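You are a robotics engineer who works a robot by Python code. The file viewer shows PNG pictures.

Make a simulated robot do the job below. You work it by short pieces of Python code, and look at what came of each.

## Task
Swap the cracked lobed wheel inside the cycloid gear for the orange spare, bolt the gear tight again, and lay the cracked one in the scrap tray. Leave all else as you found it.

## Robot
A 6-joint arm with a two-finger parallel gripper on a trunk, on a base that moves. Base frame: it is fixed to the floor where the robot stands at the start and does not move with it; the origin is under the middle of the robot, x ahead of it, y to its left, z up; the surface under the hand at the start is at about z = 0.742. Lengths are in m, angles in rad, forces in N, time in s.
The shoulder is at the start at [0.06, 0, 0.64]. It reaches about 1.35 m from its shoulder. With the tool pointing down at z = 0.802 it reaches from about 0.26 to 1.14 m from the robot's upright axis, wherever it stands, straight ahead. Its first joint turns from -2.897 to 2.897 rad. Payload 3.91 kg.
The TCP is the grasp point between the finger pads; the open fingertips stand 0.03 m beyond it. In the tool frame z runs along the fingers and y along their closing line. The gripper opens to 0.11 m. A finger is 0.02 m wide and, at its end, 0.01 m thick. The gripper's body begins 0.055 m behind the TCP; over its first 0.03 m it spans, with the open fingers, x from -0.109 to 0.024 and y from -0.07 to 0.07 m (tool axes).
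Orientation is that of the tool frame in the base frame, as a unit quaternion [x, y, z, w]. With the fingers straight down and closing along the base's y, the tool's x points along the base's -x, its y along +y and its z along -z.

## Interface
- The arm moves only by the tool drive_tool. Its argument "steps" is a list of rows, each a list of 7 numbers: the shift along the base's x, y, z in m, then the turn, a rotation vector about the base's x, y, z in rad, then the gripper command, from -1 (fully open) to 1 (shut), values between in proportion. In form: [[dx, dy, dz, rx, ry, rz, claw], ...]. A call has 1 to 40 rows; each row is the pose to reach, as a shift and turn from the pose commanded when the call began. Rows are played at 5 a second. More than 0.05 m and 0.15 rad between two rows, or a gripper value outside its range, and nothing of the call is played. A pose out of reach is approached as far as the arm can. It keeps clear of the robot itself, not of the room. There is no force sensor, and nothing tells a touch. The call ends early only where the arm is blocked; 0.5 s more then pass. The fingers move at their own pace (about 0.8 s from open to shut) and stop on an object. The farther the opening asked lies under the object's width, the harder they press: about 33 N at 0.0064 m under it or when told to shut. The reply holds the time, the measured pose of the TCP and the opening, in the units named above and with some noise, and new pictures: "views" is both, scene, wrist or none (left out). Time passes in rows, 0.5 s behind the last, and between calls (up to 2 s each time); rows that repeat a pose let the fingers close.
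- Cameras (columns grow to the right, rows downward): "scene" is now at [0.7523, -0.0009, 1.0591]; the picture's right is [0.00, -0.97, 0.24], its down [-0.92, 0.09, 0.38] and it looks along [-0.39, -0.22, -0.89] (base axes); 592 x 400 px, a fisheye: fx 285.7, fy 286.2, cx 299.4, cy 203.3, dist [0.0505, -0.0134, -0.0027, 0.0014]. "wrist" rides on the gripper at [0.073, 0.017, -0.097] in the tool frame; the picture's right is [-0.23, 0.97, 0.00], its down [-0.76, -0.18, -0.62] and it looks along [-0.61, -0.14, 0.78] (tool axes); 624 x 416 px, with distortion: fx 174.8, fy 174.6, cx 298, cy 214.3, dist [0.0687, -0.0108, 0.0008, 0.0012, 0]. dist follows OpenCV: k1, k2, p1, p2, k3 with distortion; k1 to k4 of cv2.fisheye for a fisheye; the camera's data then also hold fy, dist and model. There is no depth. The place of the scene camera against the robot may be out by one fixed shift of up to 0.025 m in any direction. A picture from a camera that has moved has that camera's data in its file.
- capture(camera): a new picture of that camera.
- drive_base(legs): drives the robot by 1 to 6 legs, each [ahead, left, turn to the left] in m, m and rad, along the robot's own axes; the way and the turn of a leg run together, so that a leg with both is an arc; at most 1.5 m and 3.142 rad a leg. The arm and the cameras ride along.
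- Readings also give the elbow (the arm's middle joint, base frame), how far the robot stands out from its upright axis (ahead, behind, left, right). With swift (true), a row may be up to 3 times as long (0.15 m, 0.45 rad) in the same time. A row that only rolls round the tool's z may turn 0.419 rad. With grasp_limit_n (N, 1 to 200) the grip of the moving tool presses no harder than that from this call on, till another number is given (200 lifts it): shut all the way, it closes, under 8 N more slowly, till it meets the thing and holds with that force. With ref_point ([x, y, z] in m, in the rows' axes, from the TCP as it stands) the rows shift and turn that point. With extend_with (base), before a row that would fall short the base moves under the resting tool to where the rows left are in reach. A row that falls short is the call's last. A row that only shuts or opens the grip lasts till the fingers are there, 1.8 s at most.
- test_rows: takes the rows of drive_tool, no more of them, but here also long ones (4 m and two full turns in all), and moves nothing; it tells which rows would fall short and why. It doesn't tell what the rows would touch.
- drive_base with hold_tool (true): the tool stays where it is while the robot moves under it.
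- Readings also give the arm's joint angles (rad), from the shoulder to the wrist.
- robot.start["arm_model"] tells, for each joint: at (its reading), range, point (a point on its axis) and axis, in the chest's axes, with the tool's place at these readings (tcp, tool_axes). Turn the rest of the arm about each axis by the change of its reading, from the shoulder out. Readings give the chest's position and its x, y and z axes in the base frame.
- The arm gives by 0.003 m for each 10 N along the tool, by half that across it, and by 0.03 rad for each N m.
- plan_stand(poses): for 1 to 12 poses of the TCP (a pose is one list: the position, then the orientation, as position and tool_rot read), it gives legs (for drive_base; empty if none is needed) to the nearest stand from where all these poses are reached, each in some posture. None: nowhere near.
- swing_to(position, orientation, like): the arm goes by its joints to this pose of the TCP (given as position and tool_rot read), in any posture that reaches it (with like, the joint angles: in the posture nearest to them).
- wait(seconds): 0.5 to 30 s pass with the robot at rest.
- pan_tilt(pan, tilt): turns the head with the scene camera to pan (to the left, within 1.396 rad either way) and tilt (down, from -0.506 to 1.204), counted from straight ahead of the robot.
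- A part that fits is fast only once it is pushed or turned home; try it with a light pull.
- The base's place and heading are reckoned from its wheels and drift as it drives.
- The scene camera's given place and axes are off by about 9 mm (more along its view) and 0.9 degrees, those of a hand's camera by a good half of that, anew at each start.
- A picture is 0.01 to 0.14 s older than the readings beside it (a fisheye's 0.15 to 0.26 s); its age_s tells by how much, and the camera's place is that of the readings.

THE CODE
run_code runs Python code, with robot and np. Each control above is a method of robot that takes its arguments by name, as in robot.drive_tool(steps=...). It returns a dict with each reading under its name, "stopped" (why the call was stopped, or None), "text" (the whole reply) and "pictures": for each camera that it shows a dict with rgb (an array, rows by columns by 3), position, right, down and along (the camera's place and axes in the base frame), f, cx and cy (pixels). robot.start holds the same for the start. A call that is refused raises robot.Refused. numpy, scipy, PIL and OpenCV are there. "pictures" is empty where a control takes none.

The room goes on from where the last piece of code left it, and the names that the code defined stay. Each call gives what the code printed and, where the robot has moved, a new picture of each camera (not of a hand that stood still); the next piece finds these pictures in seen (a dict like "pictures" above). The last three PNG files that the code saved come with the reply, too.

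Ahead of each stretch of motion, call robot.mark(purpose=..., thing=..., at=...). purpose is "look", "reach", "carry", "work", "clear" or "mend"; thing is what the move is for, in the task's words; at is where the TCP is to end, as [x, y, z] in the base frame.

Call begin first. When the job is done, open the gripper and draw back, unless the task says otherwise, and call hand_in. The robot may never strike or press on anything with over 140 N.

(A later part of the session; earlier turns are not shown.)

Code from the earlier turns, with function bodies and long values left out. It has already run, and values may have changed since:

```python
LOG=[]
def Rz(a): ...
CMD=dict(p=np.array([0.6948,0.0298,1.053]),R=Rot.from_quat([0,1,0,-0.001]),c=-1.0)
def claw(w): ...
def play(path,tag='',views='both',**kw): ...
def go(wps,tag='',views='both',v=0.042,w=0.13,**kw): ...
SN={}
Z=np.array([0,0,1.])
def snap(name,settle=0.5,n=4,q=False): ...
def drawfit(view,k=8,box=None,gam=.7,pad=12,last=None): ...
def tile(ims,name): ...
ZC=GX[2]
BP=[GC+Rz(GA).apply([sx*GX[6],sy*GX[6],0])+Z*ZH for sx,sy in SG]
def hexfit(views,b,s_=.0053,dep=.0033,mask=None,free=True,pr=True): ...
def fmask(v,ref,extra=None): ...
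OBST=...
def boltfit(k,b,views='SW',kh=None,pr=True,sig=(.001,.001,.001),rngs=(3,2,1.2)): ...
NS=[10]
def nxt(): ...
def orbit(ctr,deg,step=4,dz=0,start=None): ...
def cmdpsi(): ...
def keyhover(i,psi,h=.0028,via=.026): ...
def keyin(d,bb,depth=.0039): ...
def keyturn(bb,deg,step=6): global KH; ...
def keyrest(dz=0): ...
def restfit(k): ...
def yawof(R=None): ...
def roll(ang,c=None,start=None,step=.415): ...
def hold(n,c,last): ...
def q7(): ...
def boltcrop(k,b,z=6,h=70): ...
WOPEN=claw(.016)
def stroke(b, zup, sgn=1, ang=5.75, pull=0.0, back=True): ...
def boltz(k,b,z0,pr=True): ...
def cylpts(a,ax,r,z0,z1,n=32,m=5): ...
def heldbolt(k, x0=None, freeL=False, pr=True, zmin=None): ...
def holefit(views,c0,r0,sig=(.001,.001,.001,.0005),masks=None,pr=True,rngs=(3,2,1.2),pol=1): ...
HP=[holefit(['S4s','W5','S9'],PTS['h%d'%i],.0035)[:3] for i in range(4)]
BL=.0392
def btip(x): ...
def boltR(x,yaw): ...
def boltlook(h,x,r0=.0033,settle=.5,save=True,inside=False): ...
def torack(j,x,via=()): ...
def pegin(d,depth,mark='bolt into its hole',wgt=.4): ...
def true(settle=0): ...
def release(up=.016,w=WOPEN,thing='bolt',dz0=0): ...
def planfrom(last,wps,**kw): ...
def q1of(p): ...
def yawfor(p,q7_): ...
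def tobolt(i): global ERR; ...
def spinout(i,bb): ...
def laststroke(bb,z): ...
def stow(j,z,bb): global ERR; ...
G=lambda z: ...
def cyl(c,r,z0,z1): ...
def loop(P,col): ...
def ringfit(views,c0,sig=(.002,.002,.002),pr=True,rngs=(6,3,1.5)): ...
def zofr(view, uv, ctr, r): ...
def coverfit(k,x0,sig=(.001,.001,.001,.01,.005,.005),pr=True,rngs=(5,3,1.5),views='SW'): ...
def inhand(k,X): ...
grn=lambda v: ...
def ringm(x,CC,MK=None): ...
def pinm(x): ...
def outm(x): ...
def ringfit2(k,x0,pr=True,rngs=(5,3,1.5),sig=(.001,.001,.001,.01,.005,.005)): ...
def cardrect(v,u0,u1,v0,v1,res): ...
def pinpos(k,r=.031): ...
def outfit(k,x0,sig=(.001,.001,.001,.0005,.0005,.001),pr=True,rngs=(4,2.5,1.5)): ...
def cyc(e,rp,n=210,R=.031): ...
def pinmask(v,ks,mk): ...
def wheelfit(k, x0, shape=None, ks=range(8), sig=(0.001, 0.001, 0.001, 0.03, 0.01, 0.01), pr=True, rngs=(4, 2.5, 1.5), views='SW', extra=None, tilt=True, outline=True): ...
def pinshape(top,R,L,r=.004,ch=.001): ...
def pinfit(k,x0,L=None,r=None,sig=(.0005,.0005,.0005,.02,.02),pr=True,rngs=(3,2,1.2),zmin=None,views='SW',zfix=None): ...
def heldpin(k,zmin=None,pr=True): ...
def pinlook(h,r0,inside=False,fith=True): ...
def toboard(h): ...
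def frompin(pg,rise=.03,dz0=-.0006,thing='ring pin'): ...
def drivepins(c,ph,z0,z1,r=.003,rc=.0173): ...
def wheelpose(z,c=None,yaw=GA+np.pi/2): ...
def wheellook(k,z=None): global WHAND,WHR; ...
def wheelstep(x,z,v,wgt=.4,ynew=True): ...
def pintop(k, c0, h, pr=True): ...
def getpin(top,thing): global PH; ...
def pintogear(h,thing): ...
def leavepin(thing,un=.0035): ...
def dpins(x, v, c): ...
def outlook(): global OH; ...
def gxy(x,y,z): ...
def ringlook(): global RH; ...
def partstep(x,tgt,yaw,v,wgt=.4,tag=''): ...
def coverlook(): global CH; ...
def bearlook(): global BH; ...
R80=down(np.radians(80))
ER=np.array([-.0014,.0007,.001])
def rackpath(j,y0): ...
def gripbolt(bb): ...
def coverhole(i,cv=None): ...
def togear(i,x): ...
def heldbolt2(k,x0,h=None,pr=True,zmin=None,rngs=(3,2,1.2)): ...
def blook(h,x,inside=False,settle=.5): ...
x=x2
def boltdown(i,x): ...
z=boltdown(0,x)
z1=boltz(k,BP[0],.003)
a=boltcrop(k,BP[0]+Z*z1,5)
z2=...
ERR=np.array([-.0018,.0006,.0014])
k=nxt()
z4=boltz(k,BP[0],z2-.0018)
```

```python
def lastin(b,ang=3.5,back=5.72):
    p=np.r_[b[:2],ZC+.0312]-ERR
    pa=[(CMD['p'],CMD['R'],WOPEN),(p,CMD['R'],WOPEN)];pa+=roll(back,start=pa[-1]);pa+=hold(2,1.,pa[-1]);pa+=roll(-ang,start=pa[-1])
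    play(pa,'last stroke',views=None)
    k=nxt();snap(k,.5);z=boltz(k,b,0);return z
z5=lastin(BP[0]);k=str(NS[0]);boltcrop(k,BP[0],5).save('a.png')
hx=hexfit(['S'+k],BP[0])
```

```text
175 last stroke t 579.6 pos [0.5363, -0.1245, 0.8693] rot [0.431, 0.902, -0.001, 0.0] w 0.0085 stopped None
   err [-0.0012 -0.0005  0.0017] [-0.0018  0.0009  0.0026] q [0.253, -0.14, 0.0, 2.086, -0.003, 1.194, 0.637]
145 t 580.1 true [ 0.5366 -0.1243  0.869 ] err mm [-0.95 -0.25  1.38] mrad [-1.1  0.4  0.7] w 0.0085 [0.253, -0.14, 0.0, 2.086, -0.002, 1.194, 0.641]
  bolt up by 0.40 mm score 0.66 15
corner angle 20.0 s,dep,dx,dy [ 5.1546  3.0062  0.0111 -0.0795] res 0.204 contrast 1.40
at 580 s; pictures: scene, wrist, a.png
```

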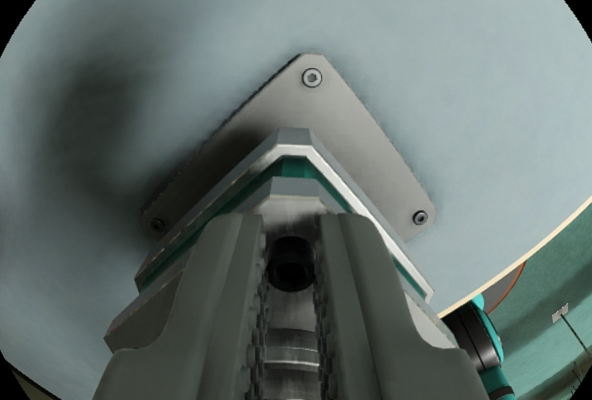

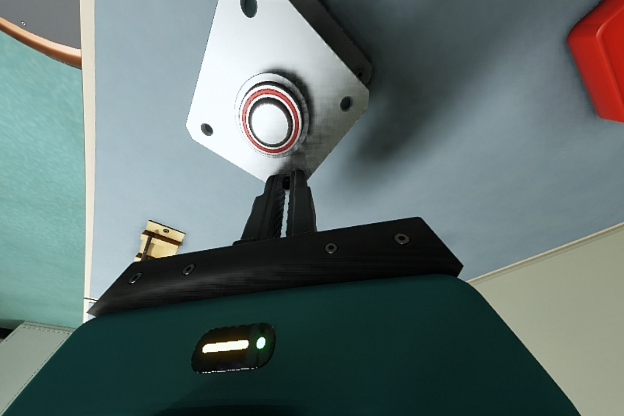

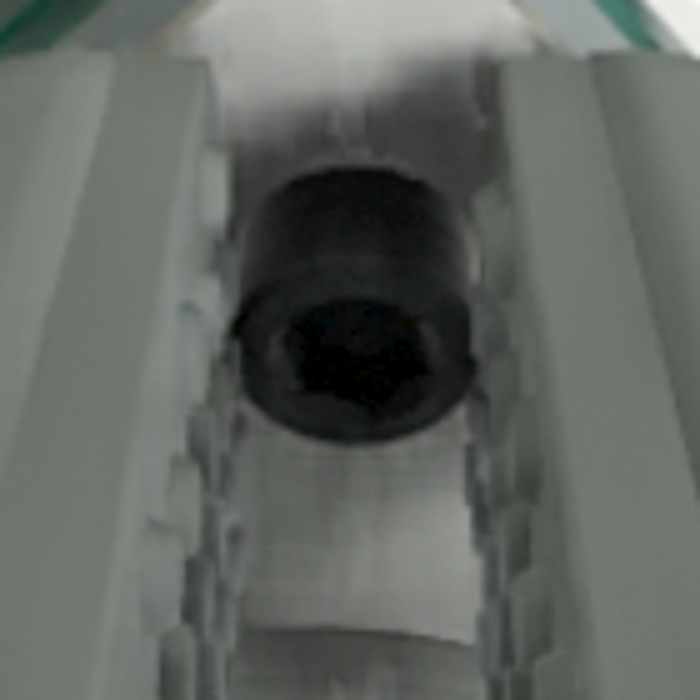

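```python
def hexang(k,b):
    v='S'+k;mk=fmask(v,b)
    def m(v_,U,W_): return mk(np.c_[U.ravel(),W_.ravel()].astype(float)).reshape(U.shape)
    return hexfit([v],b,mask=m)
for k,z in(('141',.004),('142',.0031),('143',.0022),('144',.0004),('145',0.0001)):
    print(k,'yaw %.1f'%np.degrees(yawof(SN[k]['R'])),end=' ');hexang(k,BP[0]+Z*z)
for k in SN:
    if np.hypot(*(SN[k]['p']-BP[0])[:2])<.003 and SN[k]['p'][2]<.876:
        print(k,'yaw %.0f'%np.degrees(yawof(SN[k]['R'])),'w',SN[k]['r']['gripper_width'],'tcp z %.4f'%SN[k]['p'][2],end='');boltz(k,BP[0],.001)
tile([boltcrop(k,BP[0]+Z*z,9,22) for k,z in(('141',.004),('142',.0031),('143',.0022),('144',.0004),('145',0.0001))],'a.png')
```

```text
141 yaw 149.2 corner angle 39.6 s,dep,dx,dy [ 5.99    2.7294 -0.1319  0.0455] res 0.131 contrast 1.23
142 yaw -178.6 corner angle 22.4 s,dep,dx,dy [6.1244 2.9245 0.2606 0.3337] res 0.232 contrast 1.21
143 yaw -178.7 corner angle 22.4 s,dep,dx,dy [6.0985 2.5145 0.2561 0.4148] res 0.171 contrast 1.62
144 yaw -178.3 corner angle 55.7 s,dep,dx,dy [ 5.5476  3.157  -0.3061  0.0131] res 0.193 contrast 1.43
145 yaw -51.2 corner angle 21.0 s,dep,dx,dy [ 5.1386  2.9848  0.0612 -0.1574] res 0.197 contrast 1.37
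54 yaw -180 w 0.0156 tcp z 0.8698  bolt up by -0.00 mm score 1.06 15
55 yaw 150 w 0.0087 tcp z 0.8706  bolt up by 0.85 mm score 0.95 10
56 yaw 150 w 0.0084 tcp z 0.8725  bolt up by 3.65 mm score 0.88 9
57 yaw 81 w 0.0085 tcp z 0.8740  bolt up by 3.60 mm score 0.24 15
141 yaw 149 w 0.0083 tcp z 0.8720  bolt up by 3.80 mm score 0.73 10
142 yaw -179 w 0.0083 tcp z 0.8711  bolt up by 2.90 mm score 0.48 5
143 yaw -179 w 0.0085 tcp z 0.8710  bolt up by 2.00 mm score 0.64 4
144 yaw -178 w 0.0084 tcp z 0.8693  bolt up by 0.15 mm score 0.62 5
145 yaw -51 w 0.0085 tcp z 0.8690  bolt up by 0.40 mm score 0.66 15
at 580 s; pictures: a.png
```

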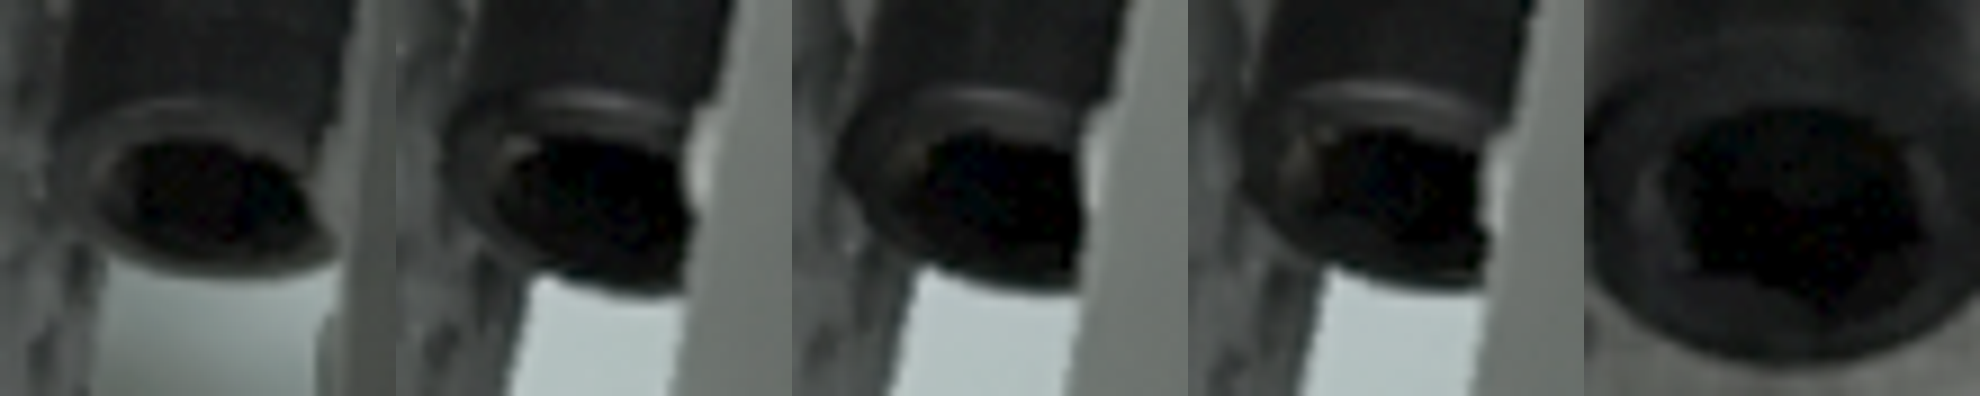

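```python
OBST['b0']=(BP[0]-Z*.003,Rz(0),np.array([.005,.005,.003]))
def nextbolt(j):
    global ER
    play(release(up=.02,thing='bolt'),'let go',views=None)
    ER=np.array([-.0008,.0014,.0012]);pa=rackpath(j,yawof())
    robot.mark(purpose='reach',thing='bolt %d in the rack'%(j+1),at=list(pa[-1][0]))
    play(pa,'to rack',views=None)
    k=nxt();snap(k,.5)
    bb=boltfit(k,np.r_[HP[j][:2],.7922],sig=(.0006,.0006,.001));print(bb,inhand(k,bb-Z*.006))
    tile([drawfit('S'+k,6,pad=30),drawfit('W'+k,15,pad=14)],'a.png');return bb
sv=dict(CMD);CMD['p']=CMD['p']+Z*.02;pa=rackpath(1,yawof());CMD.update(sv)
bb=nextbolt(1)
```

```text
{('fingers', 'gear'): 23, ('fingers', 'hub'): 15, ('fingers', 'block'): 11, ('fingers', 'b0'): 18}
21
176 let go t 581.5 pos [0.5365, -0.1219, 0.8904] rot [0.432, 0.902, -0.001, -0.001] w 0.0157 stopped None
   err [-0.001   0.0021  0.0028] [-0.0009  0.0027  0.0008] q [0.251, -0.148, 0.0, 2.056, -0.002, 1.234, 0.642]
{('fingers', 'gear'): 23, ('fingers', 'hub'): 15, ('fingers', 'block'): 11, ('fingers', 'b0'): 18}
21
177 to rack t 586.2 pos [0.5306, -0.4165, 0.8179] rot [-0.642, 0.767, 0.002, -0.001] w 0.0157 stopped None
   err [-0.0021  0.0001  0.0014] [ 0.0018  0.0041 -0.0024] q [0.726, 0.115, 0.0, 1.908, 0.003, 1.121, -2.119]
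146 t 586.7 true [ 0.531  -0.4159  0.8177] err mm [-1.68  0.74  1.15] mrad [ 4.8  3.6 -4.8] w 0.0157 [0.726, 0.115, 0.0, 1.908, 0.003, 1.119, -2.119]
bolt shift [ 0.82 -0.06 -0.05] sd [0.01 0.07 0.05] [111, 24]
[ 0.5327 -0.4153  0.7922] [-0.0008 -0.0017  0.0315]
at 587 s; pictures: scene, wrist, a.png
```

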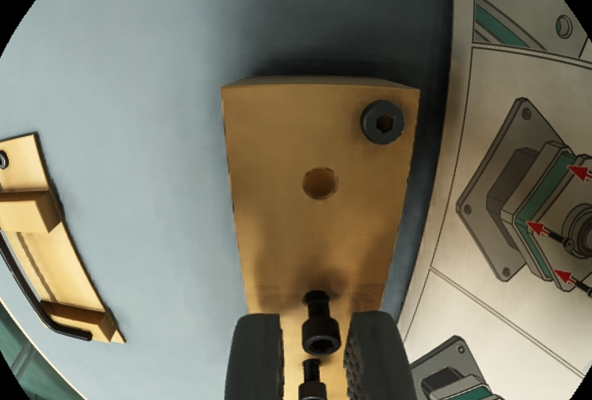

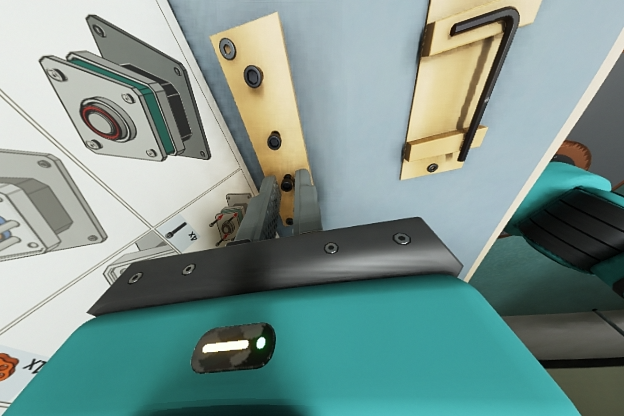

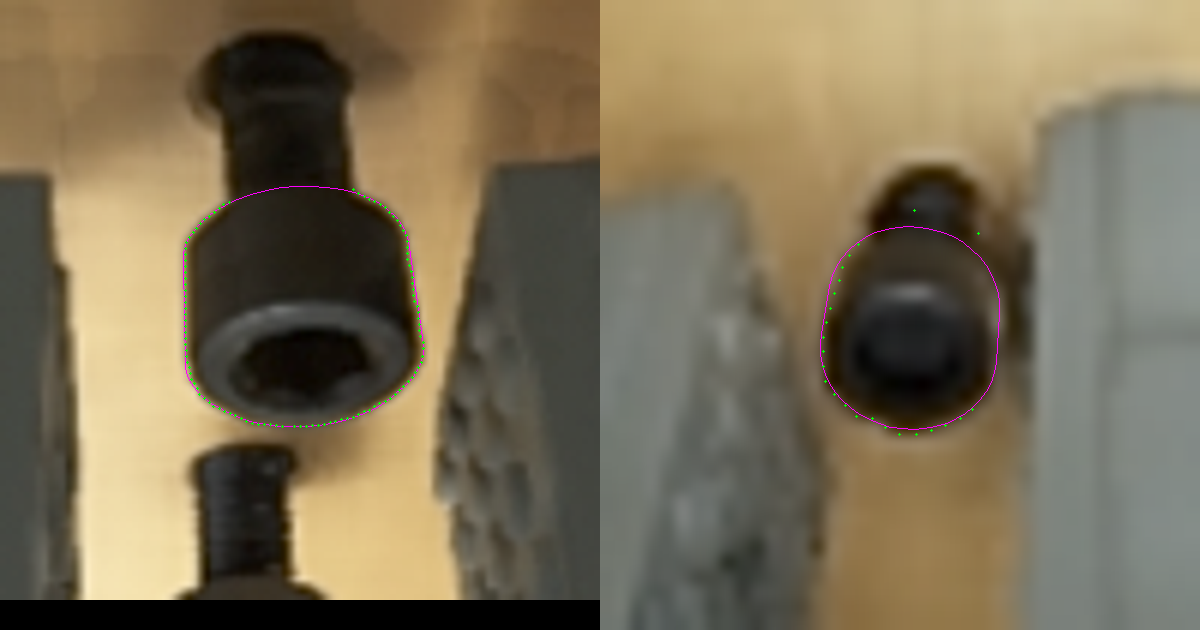

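```python
def carrybolt(i,bb):
    global ERR
    b2=bb.copy();b2[0]=.5*(bb[0]+HP[i][0]);x=gripbolt(b2);x[0]*=.5;print(x)
    w=LOG[-1]['r']['gripper_width']
    if not .0075<w<.0105: print('bad grip');return None
    ERR=np.array([-.0018,.0008,.0017]);pa,h=togear(i,x)
    play(pa,'bolt to gear',views=None);h=np.r_[.5*(coverhole(i)+BP[i])[:2],ZC]
    d,x=blook(h,x,settle=.6);return h,d,x
sv=dict(CMD);CMD['p']=np.r_[HP[1][:2],.8165];togear(1,np.r_[0,0,.0305,0,0,BL]);CMD.update(sv)
h,d,x=carrybolt(1,bb)
```

```text
{('fingers', 'hub'): 21, ('fingers', 'block'): 21}
tip to hub 0.016 to gear 0.015 19
178 grip bolt t 588.6 pos [0.5322, -0.417, 0.8172] rot [-0.642, 0.766, 0.0, 0.002] w 0.0088 stopped None
   err [-0.0015 -0.0007  0.0017] [ 0.0026 -0.0031 -0.0012] q [0.724, 0.115, 0.0, 1.909, 0.005, 1.114, -2.122]
147 t 589.1 true [ 0.532  -0.4155  0.8168] err mm [-1.63  0.76  1.27] mrad [ 1.7 -0.3 -1. ] w 0.0088 [0.724, 0.115, 0.0, 1.911, 0.003, 1.114, -2.121]
[-0.0001 -0.0001  0.0306  0.      0.      0.0392]
{('fingers', 'hub'): 21, ('fingers', 'block'): 20}
tip to hub 0.017 to gear 0.014 19
179 bolt to gear t 593.9 pos [0.5483, -0.0576, 0.9107] rot [0.98, -0.198, -0.001, 0.001] w 0.0088 stopped None
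   err [-0.0013  0.0008  0.0018] [-0.0016  0.0024  0.0002] q [0.117, -0.157, 0.0, 2.023, -0.003, 1.276, -2.857]
148 t 594.5 true [ 0.548  -0.0582  0.9097] err mm [-1.65  0.22  0.81] mrad [-3.2  3.8 -0.9] w 0.0088 [0.119, -0.155, 0.0, 2.025, -0.003, 1.274, -2.859]
  bolt in hand [ -1.18  -0.34  30.4    4.52 -11.7 ] sd [0.29 0.08 0.17 5.09 1.94] tip [ 0.5471 -0.0573  0.8401] [124, 10, 19, 9, 0]
  tip-hole mm [-0.43  0.08  2.32]
at 595 s; pictures: scene, wrist, k148.png
```

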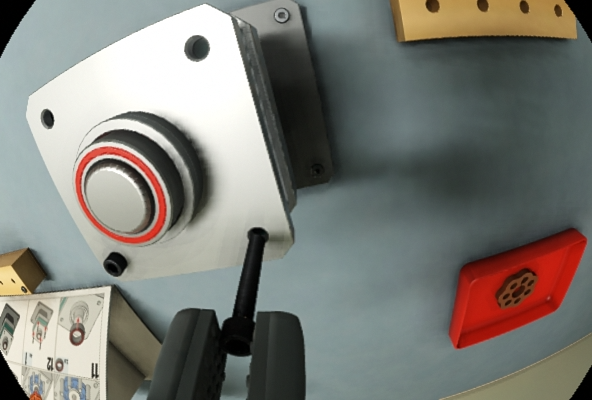

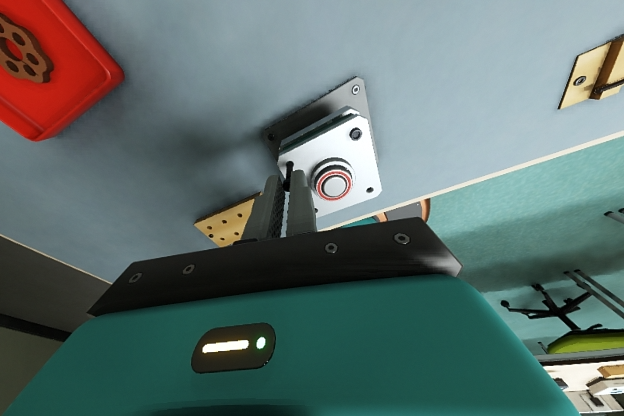

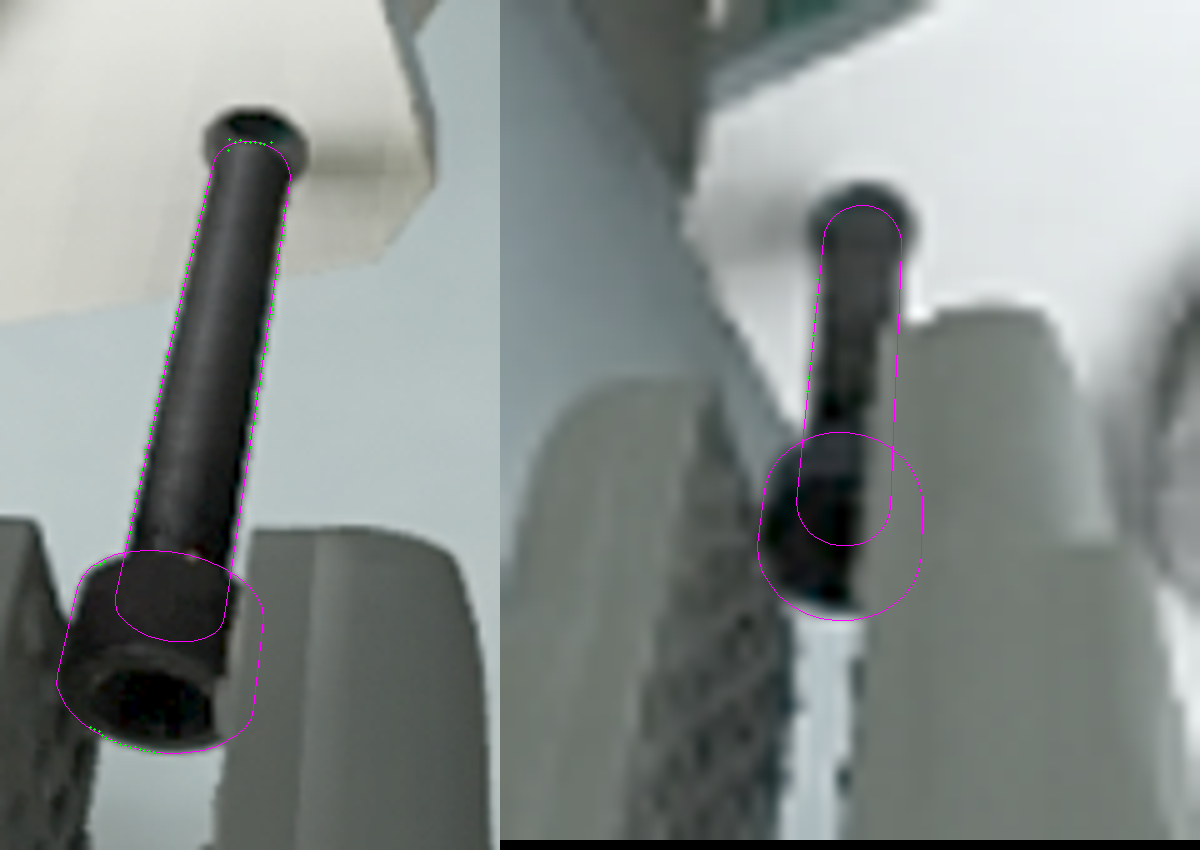

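```python
def setbolt(i,h,d,x):
    pegin(d,.003,mark='bolt %d into its hole'%(i+1),wgt=.4)
    d,x3=blook(h,x,inside=True)
    if d[2]>-.0018 or np.hypot(*d[:2])>.0015: print('not in');return None
    z=boltdown(i,x)
    if z>.0052: print('too high');return None
    robot.mark(purpose='work',thing='screw in bolt %d'%(i+1),at=list(CMD['p']))
    if np.hypot(*x[:2])>.0008:
        k=str(NS[0]);e=SN[k]['p']-CMD['p'];E=np.r_[.5*(e+ERR)[:2],ERR[2]];p=np.r_[BP[i][:2],ZC+.004+.0305]-E;R=CMD['R'];pu=np.r_[CMD['p'][:2],p[2]]
        pa=[(pu,R,1.),(pu,R,claw(.014)),(p,R,claw(.014)),(p,R,claw(.014)),(p,R,1.),(p-Z*.0018,R,1.)];pa+=roll(-5.72,start=pa[-1])
    else: pa=roll(-5.72)
    play(pa,'first stroke',views=None)
    k=nxt();snap(k,.5);z1=boltz(k,BP[i],.003);boltcrop(k,BP[i]+Z*z1,4).save('a.png');return z,z1
zz=setbolt(1,h,d,x);print(zz)
```

```text
180 enter t 595.7 pos [0.5495, -0.0601, 0.9059] rot [0.98, -0.198, -0.002, 0.001] w 0.0088 stopped None
   err [-0.0006 -0.0014  0.0026] [-0.0012  0.0043  0.0002] q [0.119, -0.154, 0.0, 2.032, -0.002, 1.265, -2.861]
149 t 596.2 true [ 0.548  -0.0584  0.9047] err mm [-2.14  0.33  1.48] mrad [-3.3  3.8 -0.9] w 0.0088 [0.119, -0.154, 0.0, 2.032, -0.003, 1.265, -2.861]
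  bolt in hand [ -1.08  -0.32  30.46 -25.04 -17.92] sd [ 0.2   0.07  0.13 10.68  3.27] tip [ 0.5462 -0.0569  0.8351] [105, 21, 7, 0]
  tip-hole mm [-1.3   0.5  -2.72]
181 bolt down t 598.5 pos [0.55, -0.058, 0.8736] rot [0.98, -0.198, -0.001, 0.001] w 0.0088 stopped None
   err [-0.0003  0.0005  0.0045] [-0.0016  0.0024  0.0002] q [0.119, -0.14, 0.0, 2.079, -0.002, 1.203, -2.859]
150 t 599.0 true [ 0.5484 -0.0579  0.8729] err mm [-1.95  0.62  3.75] mrad [-3.   2.8 -1.1] w 0.0088 [0.117, -0.14, 0.0, 2.079, -0.002, 1.203, -2.859]
  bolt up by 3.80 mm score 1.10 9
  from tcp 4.65
182 first stroke t 604.1 pos [0.5481, -0.0566, 0.8697] rot [0.996, 0.085, 0.0, -0.001] w 0.0087 stopped None
   err [-0.001   0.0014  0.0009] [0.002  0.0002 0.006 ] q [0.119, -0.141, 0.0, 2.084, 0.002, 1.197, 2.854]
151 t 604.6 true [ 0.547  -0.0574  0.8707] err mm [-2.1   0.62  1.84] mrad [ 0.8 -0.4  1.8] w 0.0087 [0.119, -0.143, 0.0, 2.086, 0.002, 1.197, 2.857]
  bolt up by 2.95 mm score 0.47 4
(np.float64(0.003799999999999997), np.float64(0.002949999999999997))
at 605 s; pictures: scene, wrist, k149.png, a.png
```

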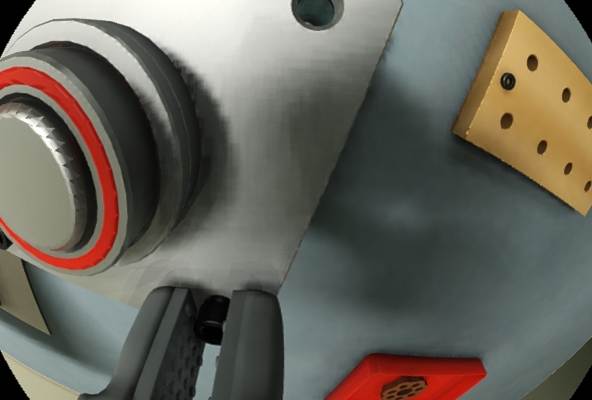

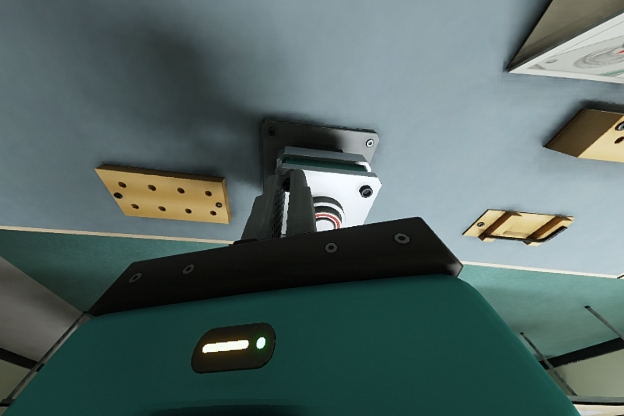

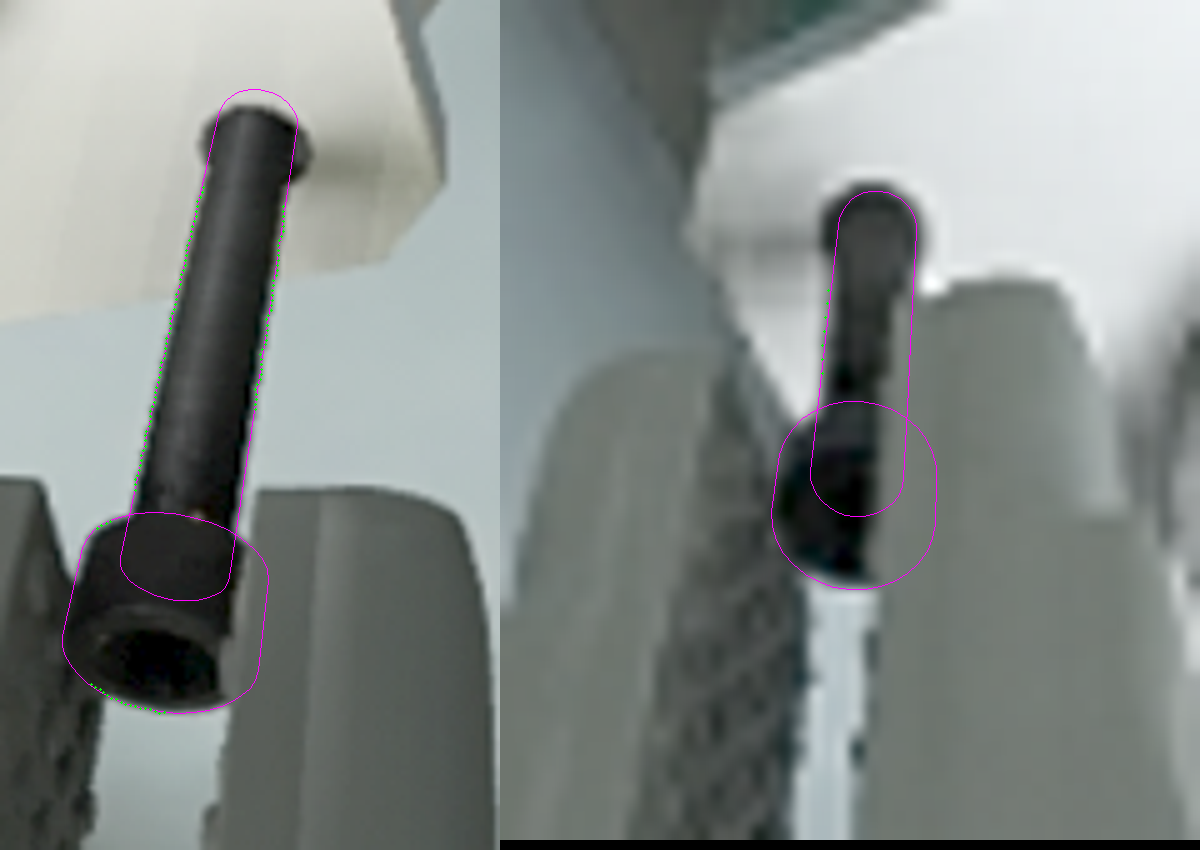

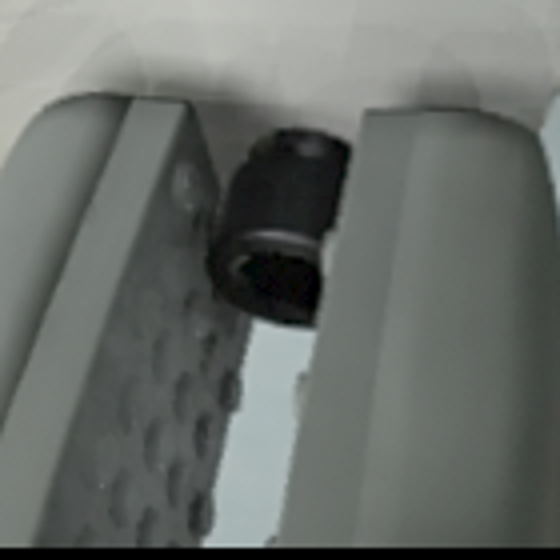

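```python
def rundown(i,z1):
    for n,pl in enumerate((-.001,-.0006,-.0004)): stroke(BP[i],z1-.0002-n*.00088,sgn=-1,ang=5.72,pull=pl)
    k=nxt();snap(k,.5);z4=boltz(k,BP[i],z1-.0027);a=boltcrop(k,BP[i]+Z*z4,4)
    if z4>.00045: a.save('a.png');print('higher than expected');return False
    z5=lastin(BP[i]);tile([a,boltcrop(str(NS[0]),BP[i],4)],'a.png');return True
ERR=np.array([-.0018,.0006,.0015])
ok=rundown(1,zz[1])
OBST['b1']=(BP[1]-Z*.003,Rz(0),np.array([.005,.005,.003]))
sv=dict(CMD);CMD['p']=CMD['p']+Z*.02;pa=rackpath(2,yawof());CMD.update(sv)
CMD['p']=np.r_[HP[2][:2],.8165];CMD['R']=R80;togear(2,np.r_[0,0,.0305,0,0,BL]);CMD.update(sv)
```

```text
183 stroke t 612.7 pos [0.5468, -0.0571, 0.8687] rot [0.997, 0.083, -0.001, 0.001] w 0.0088 stopped None
   err [-0.0023  0.0008 -0.0004] [-0.0022  0.0018  0.0018] q [0.115, -0.141, 0.0, 2.086, -0.003, 1.196, 2.861]
184 stroke t 620.8 pos [0.5472, -0.0571, 0.8684] rot [0.997, 0.083, -0.001, 0.0] w 0.0089 stopped None
   err [-0.0019  0.0008 -0.0002] [-0.0002  0.002   0.0018] q [0.117, -0.141, 0.0, 2.086, 0.0, 1.196, 2.859]
185 stroke t 628.9 pos [0.548, -0.0573, 0.8691] rot [0.997, 0.081, 0.001, 0.002] w 0.0085 stopped None
   err [-0.0011  0.0006  0.0012] [-0.0038 -0.0023 -0.0022] q [0.117, -0.143, 0.0, 2.089, -0.002, 1.19, 2.862]
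152 t 629.4 true [ 0.547  -0.0573  0.8685] err mm [-2.09  0.53  0.63] mrad [-3.1 -2.9 -1.7] w 0.0085 [0.117, -0.143, 0.0, 2.089, -0.002, 1.19, 2.862]
  bolt up by 0.20 mm score 0.41 4
186 last stroke t 636.1 pos [0.5468, -0.0592, 0.8678] rot [0.367, 0.93, 0.002, 0.001] w 0.0087 stopped None
   err [-0.0023 -0.0013  0.0003] [ 0.003  -0.0033  0.0056] q [0.12, -0.141, 0.0, 2.089, 0.002, 1.19, 0.63]
153 t 636.6 true [ 0.5483 -0.0585  0.8686] err mm [-0.73 -0.64  1.07] mrad [ 2.4 -3.7  3.5] w 0.0087 [0.12, -0.141, 0.0, 2.089, 0.002, 1.189, 0.632]
  bolt up by 0.35 mm score 0.78 15
{('fingers', 'gear'): 23, ('fingers', 'hub'): 4, ('fingers', 'block'): 11, ('fingers', 'b0'): 29, ('fingers', 'b1'): 18}
20
{('fingers', 'hub'): 21, ('fingers', 'block'): 21}
tip to hub 0.01 to gear 0.014 20
at 637 s; pictures: scene, wrist, a.png
```

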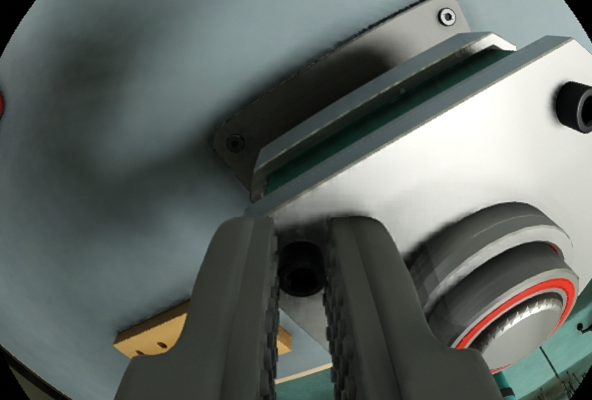

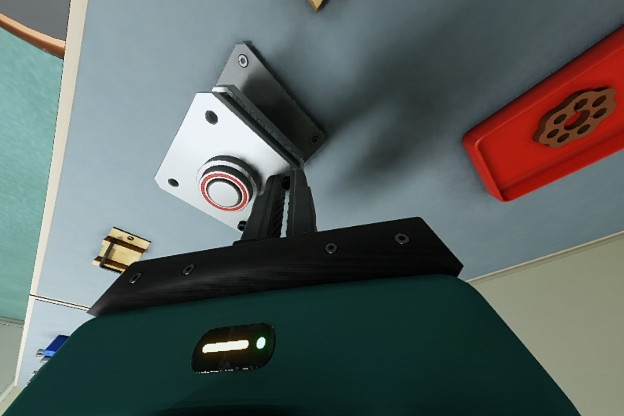

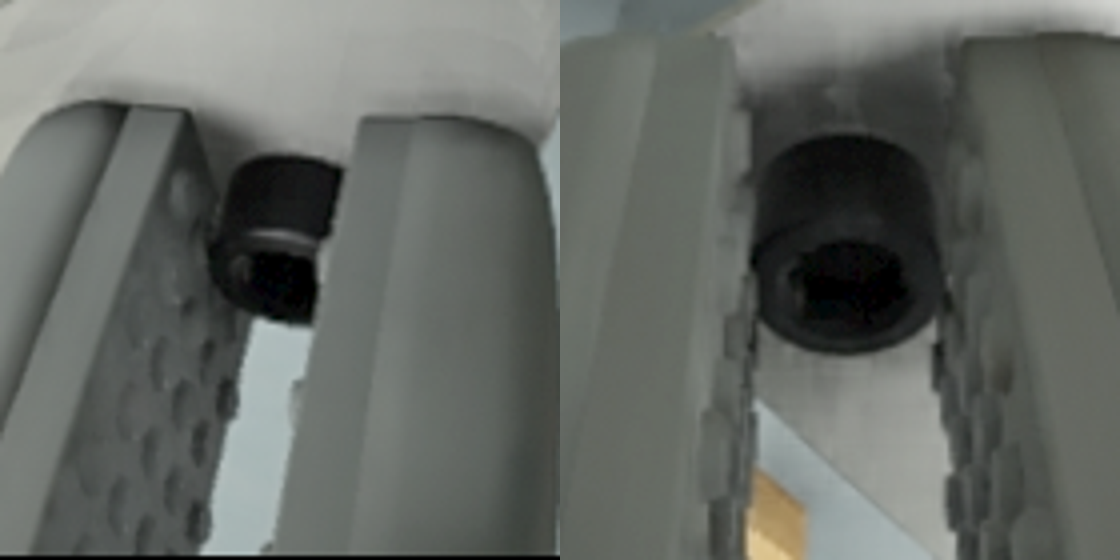

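```python
def nextbolt(j,up=.032):
    global ER
    play(release(up=up,thing='bolt'),'let go',views=None)
    ER=np.array([-.0013,.001,.0013]);pa=rackpath(j,yawof())
    robot.mark(purpose='reach',thing='bolt %d in the rack'%(j+1),at=list(pa[-1][0]))
    play(pa,'to rack',views=None)
    k=nxt();snap(k,.5)
    bb=boltfit(k,np.r_[HP[j][:2],.7922],sig=(.0006,.0006,.001));print(bb,inhand(k,bb-Z*.006))
    tile([drawfit('S'+k,6,pad=30),drawfit('W'+k,15,pad=14)],'a.png');return bb
bb=nextbolt(2)
if np.hypot(*(bb-HP[2])[:2])<.0015 and abs(bb[2]-.7922)<.0012: h,d,x=carrybolt(2,bb)
```

```text
187 let go t 638.2 pos [0.547, -0.0585, 0.9013] rot [0.368, 0.93, 0.001, 0.001] w 0.0157 stopped None
   err [-0.0021 -0.0006  0.0018] [ 0.0011 -0.0026  0.0037] q [0.12, -0.157, 0.0, 2.042, 0.002, 1.253, 0.634]
{('fingers', 'hub'): 13, ('fingers', 'block'): 10, ('fingers', 'b0'): 30, ('fingers', 'b1'): 27}
20
188 to rack t 643.6 pos [0.526, -0.4514, 0.8187] rot [-0.643, 0.766, 0.001, 0.001] w 0.0157 stopped None
   err [-0.001   0.0002  0.0023] [ 0.0028 -0.0002  0.0004] q [0.771, 0.145, 0.0, 1.871, 0.003, 1.124, -2.169]
154 t 644.1 true [ 0.5256 -0.4511  0.8173] err mm [-1.39  0.44  0.9 ] mrad [3.1 1.2 0.2] w 0.0157 [0.771, 0.147, 0.0, 1.871, 0.003, 1.124, -2.169]
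bolt shift [-0.04  0.41 -0.07] sd [0.01 0.07 0.05] [112, 20]
[ 0.5256 -0.4502  0.7921] [-0.0009  0.0001  0.0312]
189 grip bolt t 645.1 pos [0.5254, -0.4509, 0.8175] rot [-0.643, 0.766, 0.004, 0.0] w 0.0088 stopped None
   err [-0.0016 -0.0001  0.0019] [0.0061 0.0051 0.0004] q [0.771, 0.147, 0.0, 1.871, 0.003, 1.126, -2.169]
155 t 645.6 true [ 0.5257 -0.4502  0.8169] err mm [-1.35  0.61  1.37] mrad [5.  3.2 0.2] w 0.0087 [0.771, 0.147, 0.0, 1.871, 0.003, 1.126, -2.169]
[ 0.     -0.0001  0.0308  0.      0.      0.0392]
{('fingers', 'hub'): 21, ('fingers', 'block'): 20}
tip to hub 0.01 to gear 0.014 20
190 bolt to gear t 650.6 pos [0.4825, -0.0453, 0.9108] rot [0.981, -0.196, -0.002, 0.0] w 0.0087 stopped None
   err [-0.0008  0.0012  0.0017] [ 0.0008  0.0039 -0.0049] q [0.108, -0.274, 0.0, 2.124, 0.002, 1.293, -2.857]
156 t 651.2 true [ 0.4816 -0.0462  0.9094] err mm [-1.75  0.31  0.25] mrad [ 0.7  3.5 -4.9] w 0.0087 [0.11, -0.272, 0.0, 2.124, 0.002, 1.292, -2.859]
  bolt in hand [-0.63 -0.24 30.14  8.76 -3.85] sd [0.25 0.07 0.15 4.64 1.85] tip [ 0.4812 -0.0457  0.84  ] [121, 9, 17, 9, 0]
  tip-hole mm [-0.15 -0.01  2.22]
at 651 s; pictures: scene, wrist, a.png, k156.png
```

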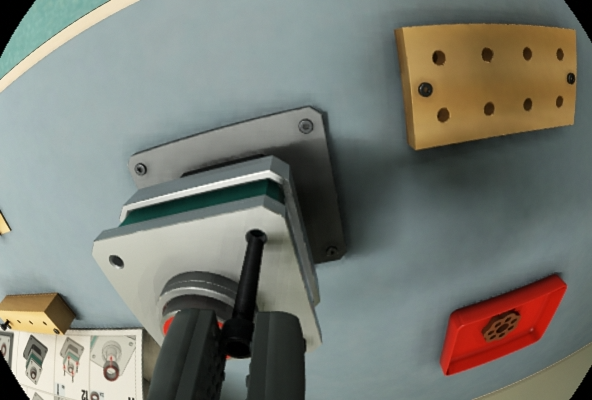

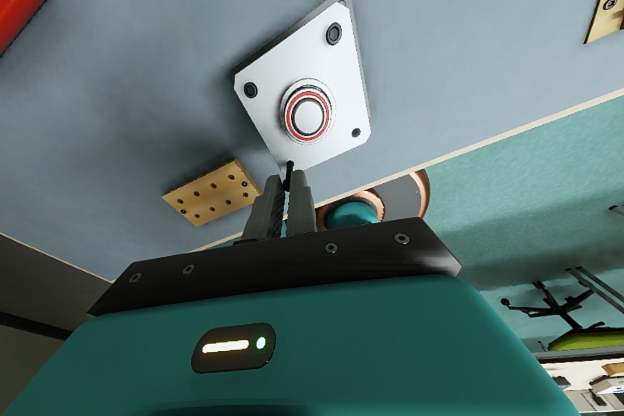

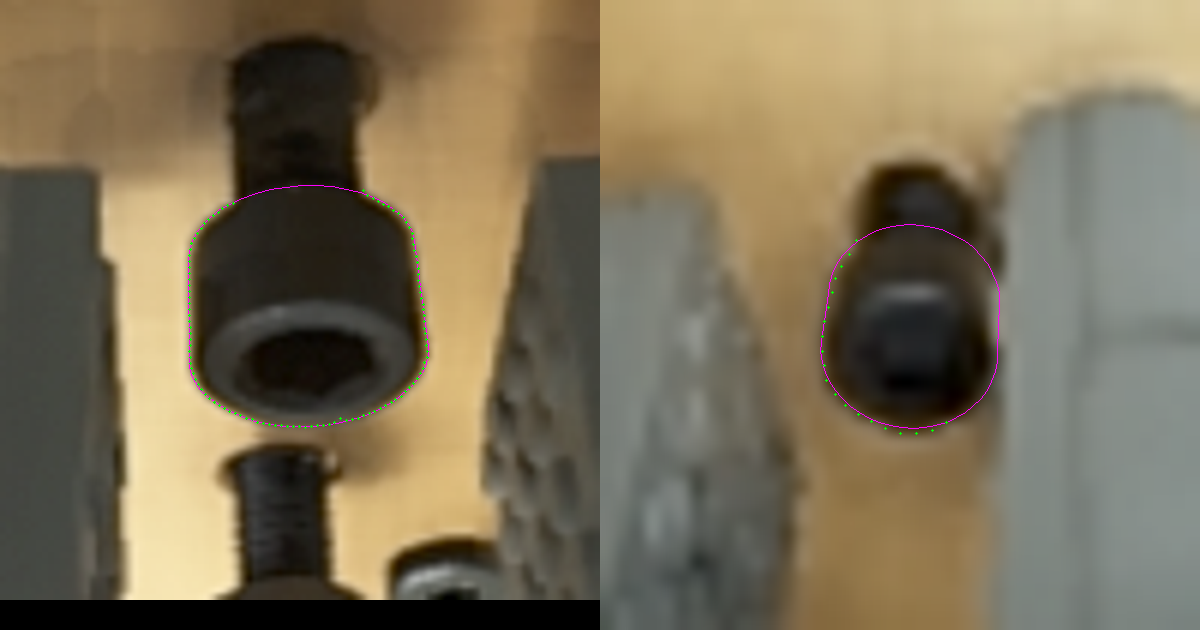

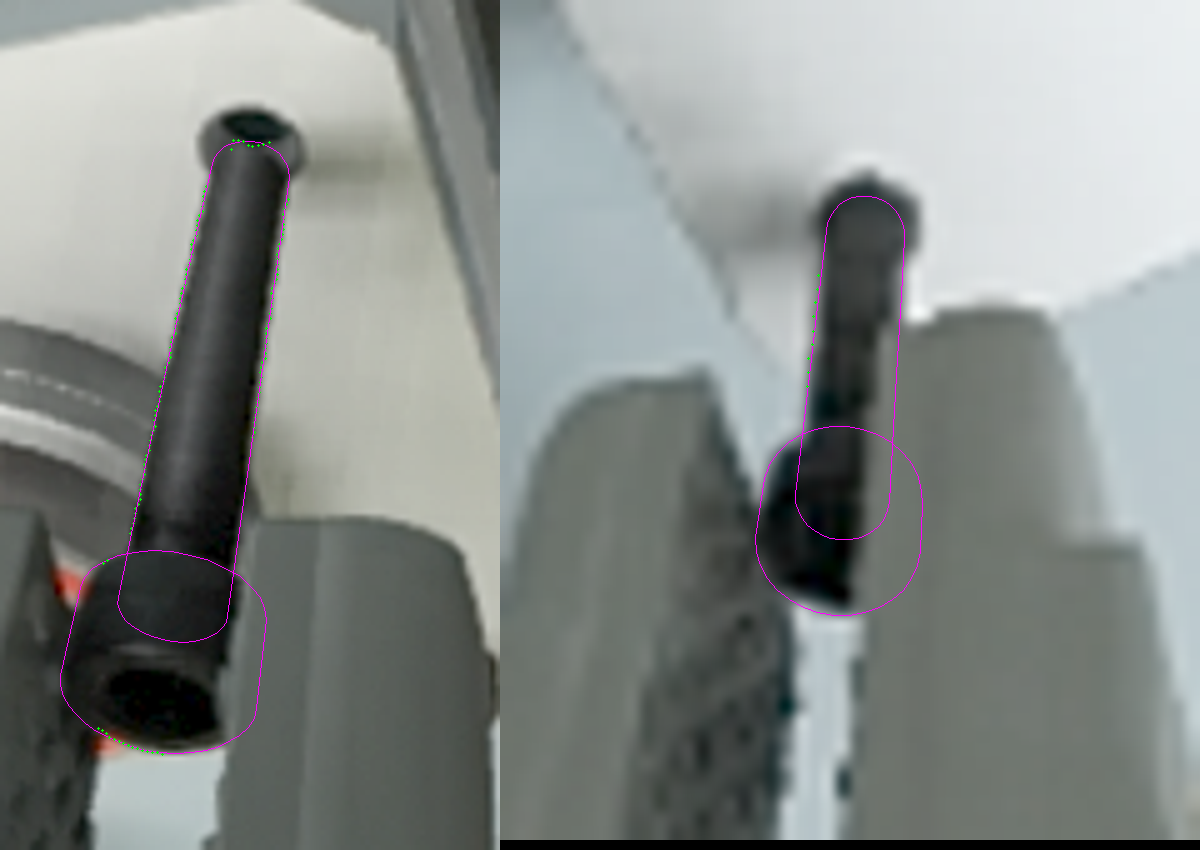

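```python
ERR=np.array([-.0018,.0005,.0012])
zz=setbolt(2,h,d,x);print(zz)
if zz and zz[0]-zz[1]>.0005: ok=rundown(2,zz[1])
```

```text
191 enter t 652.4 pos [0.4808, -0.0463, 0.9046] rot [0.981, -0.196, -0.002, 0.0] w 0.0087 stopped None
   err [-0.0027  0.0003  0.0011] [ 0.0008  0.0039 -0.0049] q [0.11, -0.271, 0.0, 2.131, 0.002, 1.283, -2.859]
157 t 652.9 true [ 0.4813 -0.0464  0.9051] err mm [-2.22  0.17  1.55] mrad [ 0.8  3.5 -4.9] w 0.0087 [0.11, -0.271, 0.0, 2.131, 0.002, 1.283, -2.859]
  bolt in hand [ -0.45  -0.2   30.24 -10.37  -7.93] sd [ 0.2   0.06  0.12 10.64  3.05] tip [ 0.4804 -0.0456  0.8356] [106, 18, 8, 1]
  tip-hole mm [-0.93  0.13 -2.18]
192 bolt down t 655.1 pos [0.4814, -0.0467, 0.8721] rot [0.981, -0.196, -0.002, 0.0] w 0.0087 stopped None
   err [-0.0023 -0.0001  0.003 ] [ 0.0008  0.0039 -0.0049] q [0.11, -0.257, 0.0, 2.182, 0.002, 1.22, -2.859]
158 t 655.6 true [ 0.4812 -0.0461  0.8726] err mm [-2.56  0.44  3.49] mrad [ 1.5  3.3 -4.7] w 0.0087 [0.11, -0.257, 0.0, 2.182, 0.002, 1.218, -2.859]
  bolt up by 4.00 mm score 0.45 8
  from tcp 4.61
193 first stroke t 659.1 pos [0.4806, -0.0462, 0.8714] rot [0.996, 0.089, -0.002, -0.002] w 0.0087 stopped None
   err [-0.0031  0.0004  0.0023] [0.0036 0.0043 0.0046] q [0.11, -0.255, 0.0, 2.183, 0.003, 1.218, 2.852]
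159 t 659.6 true [ 0.4813 -0.046   0.8715] err mm [-2.39  0.54  2.39] mrad [2.9 4.  2. ] w 0.0084 [0.11, -0.255, 0.0, 2.182, 0.003, 1.218, 2.854]
  bolt up by 3.05 mm score 0.38 3
(np.float64(0.003999999999999997), np.float64(0.0030499999999999963))
194 stroke t 667.7 pos [0.4802, -0.0466, 0.8724] rot [0.996, 0.088, -0.001, -0.001] w 0.0083 stopped None
   err [-0.0027 -0.0004  0.0029] [0.0018 0.0022 0.0026] q [0.11, -0.258, 0.0, 2.185, 0.002, 1.216, 2.854]
195 stroke t 675.6 pos [0.4817, -0.0463, 0.8704] rot [0.996, 0.084, -0.003, 0.0] w 0.0084 stopped None
   err [-0.0012 -0.0001  0.0014] [-0.0005  0.006  -0.0054] q [0.108, -0.257, 0.0, 2.185, -0.002, 1.218, 2.864]
196 stroke t 683.7 pos [0.483, -0.0459, 0.8688] rot [0.996, 0.087, 0.002, 0.001] w 0.0083 stopped None
   err [0.0001 0.0003 0.0005] [-0.0016 -0.0042  0.0006] q [0.106, -0.258, 0.0, 2.189, -0.002, 1.206, 2.861]
160 t 684.2 true [ 0.4816 -0.0458  0.8689] err mm [-1.32  0.42  0.57] mrad [-3.  -3.7  0.7] w 0.0083 [0.106, -0.258, 0.0, 2.189, -0.002, 1.206, 2.861]
  bolt up by 0.25 mm score 0.49 4
197 last stroke t 691.2 pos [0.482, -0.047, 0.8694] rot [0.365, 0.931, 0.001, 0.0] w 0.0087 stopped None
   err [-0.0009 -0.0008  0.0016] [ 0.0019 -0.0007  0.0006] q [0.112, -0.258, 0.0, 2.189, 0.002, 1.208, 0.634]
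161 t 691.7 true [ 0.4822 -0.0468  0.8689] err mm [-0.76 -0.58  1.12] mrad [ 0.8 -3.6 -0.1] w 0.0087 [0.11, -0.258, 0.0, 2.189, 0.0, 1.206, 0.637]
  bolt up by 0.20 mm score 0.79 15
at 692 s; pictures: scene, wrist, k157.png, a.png
```

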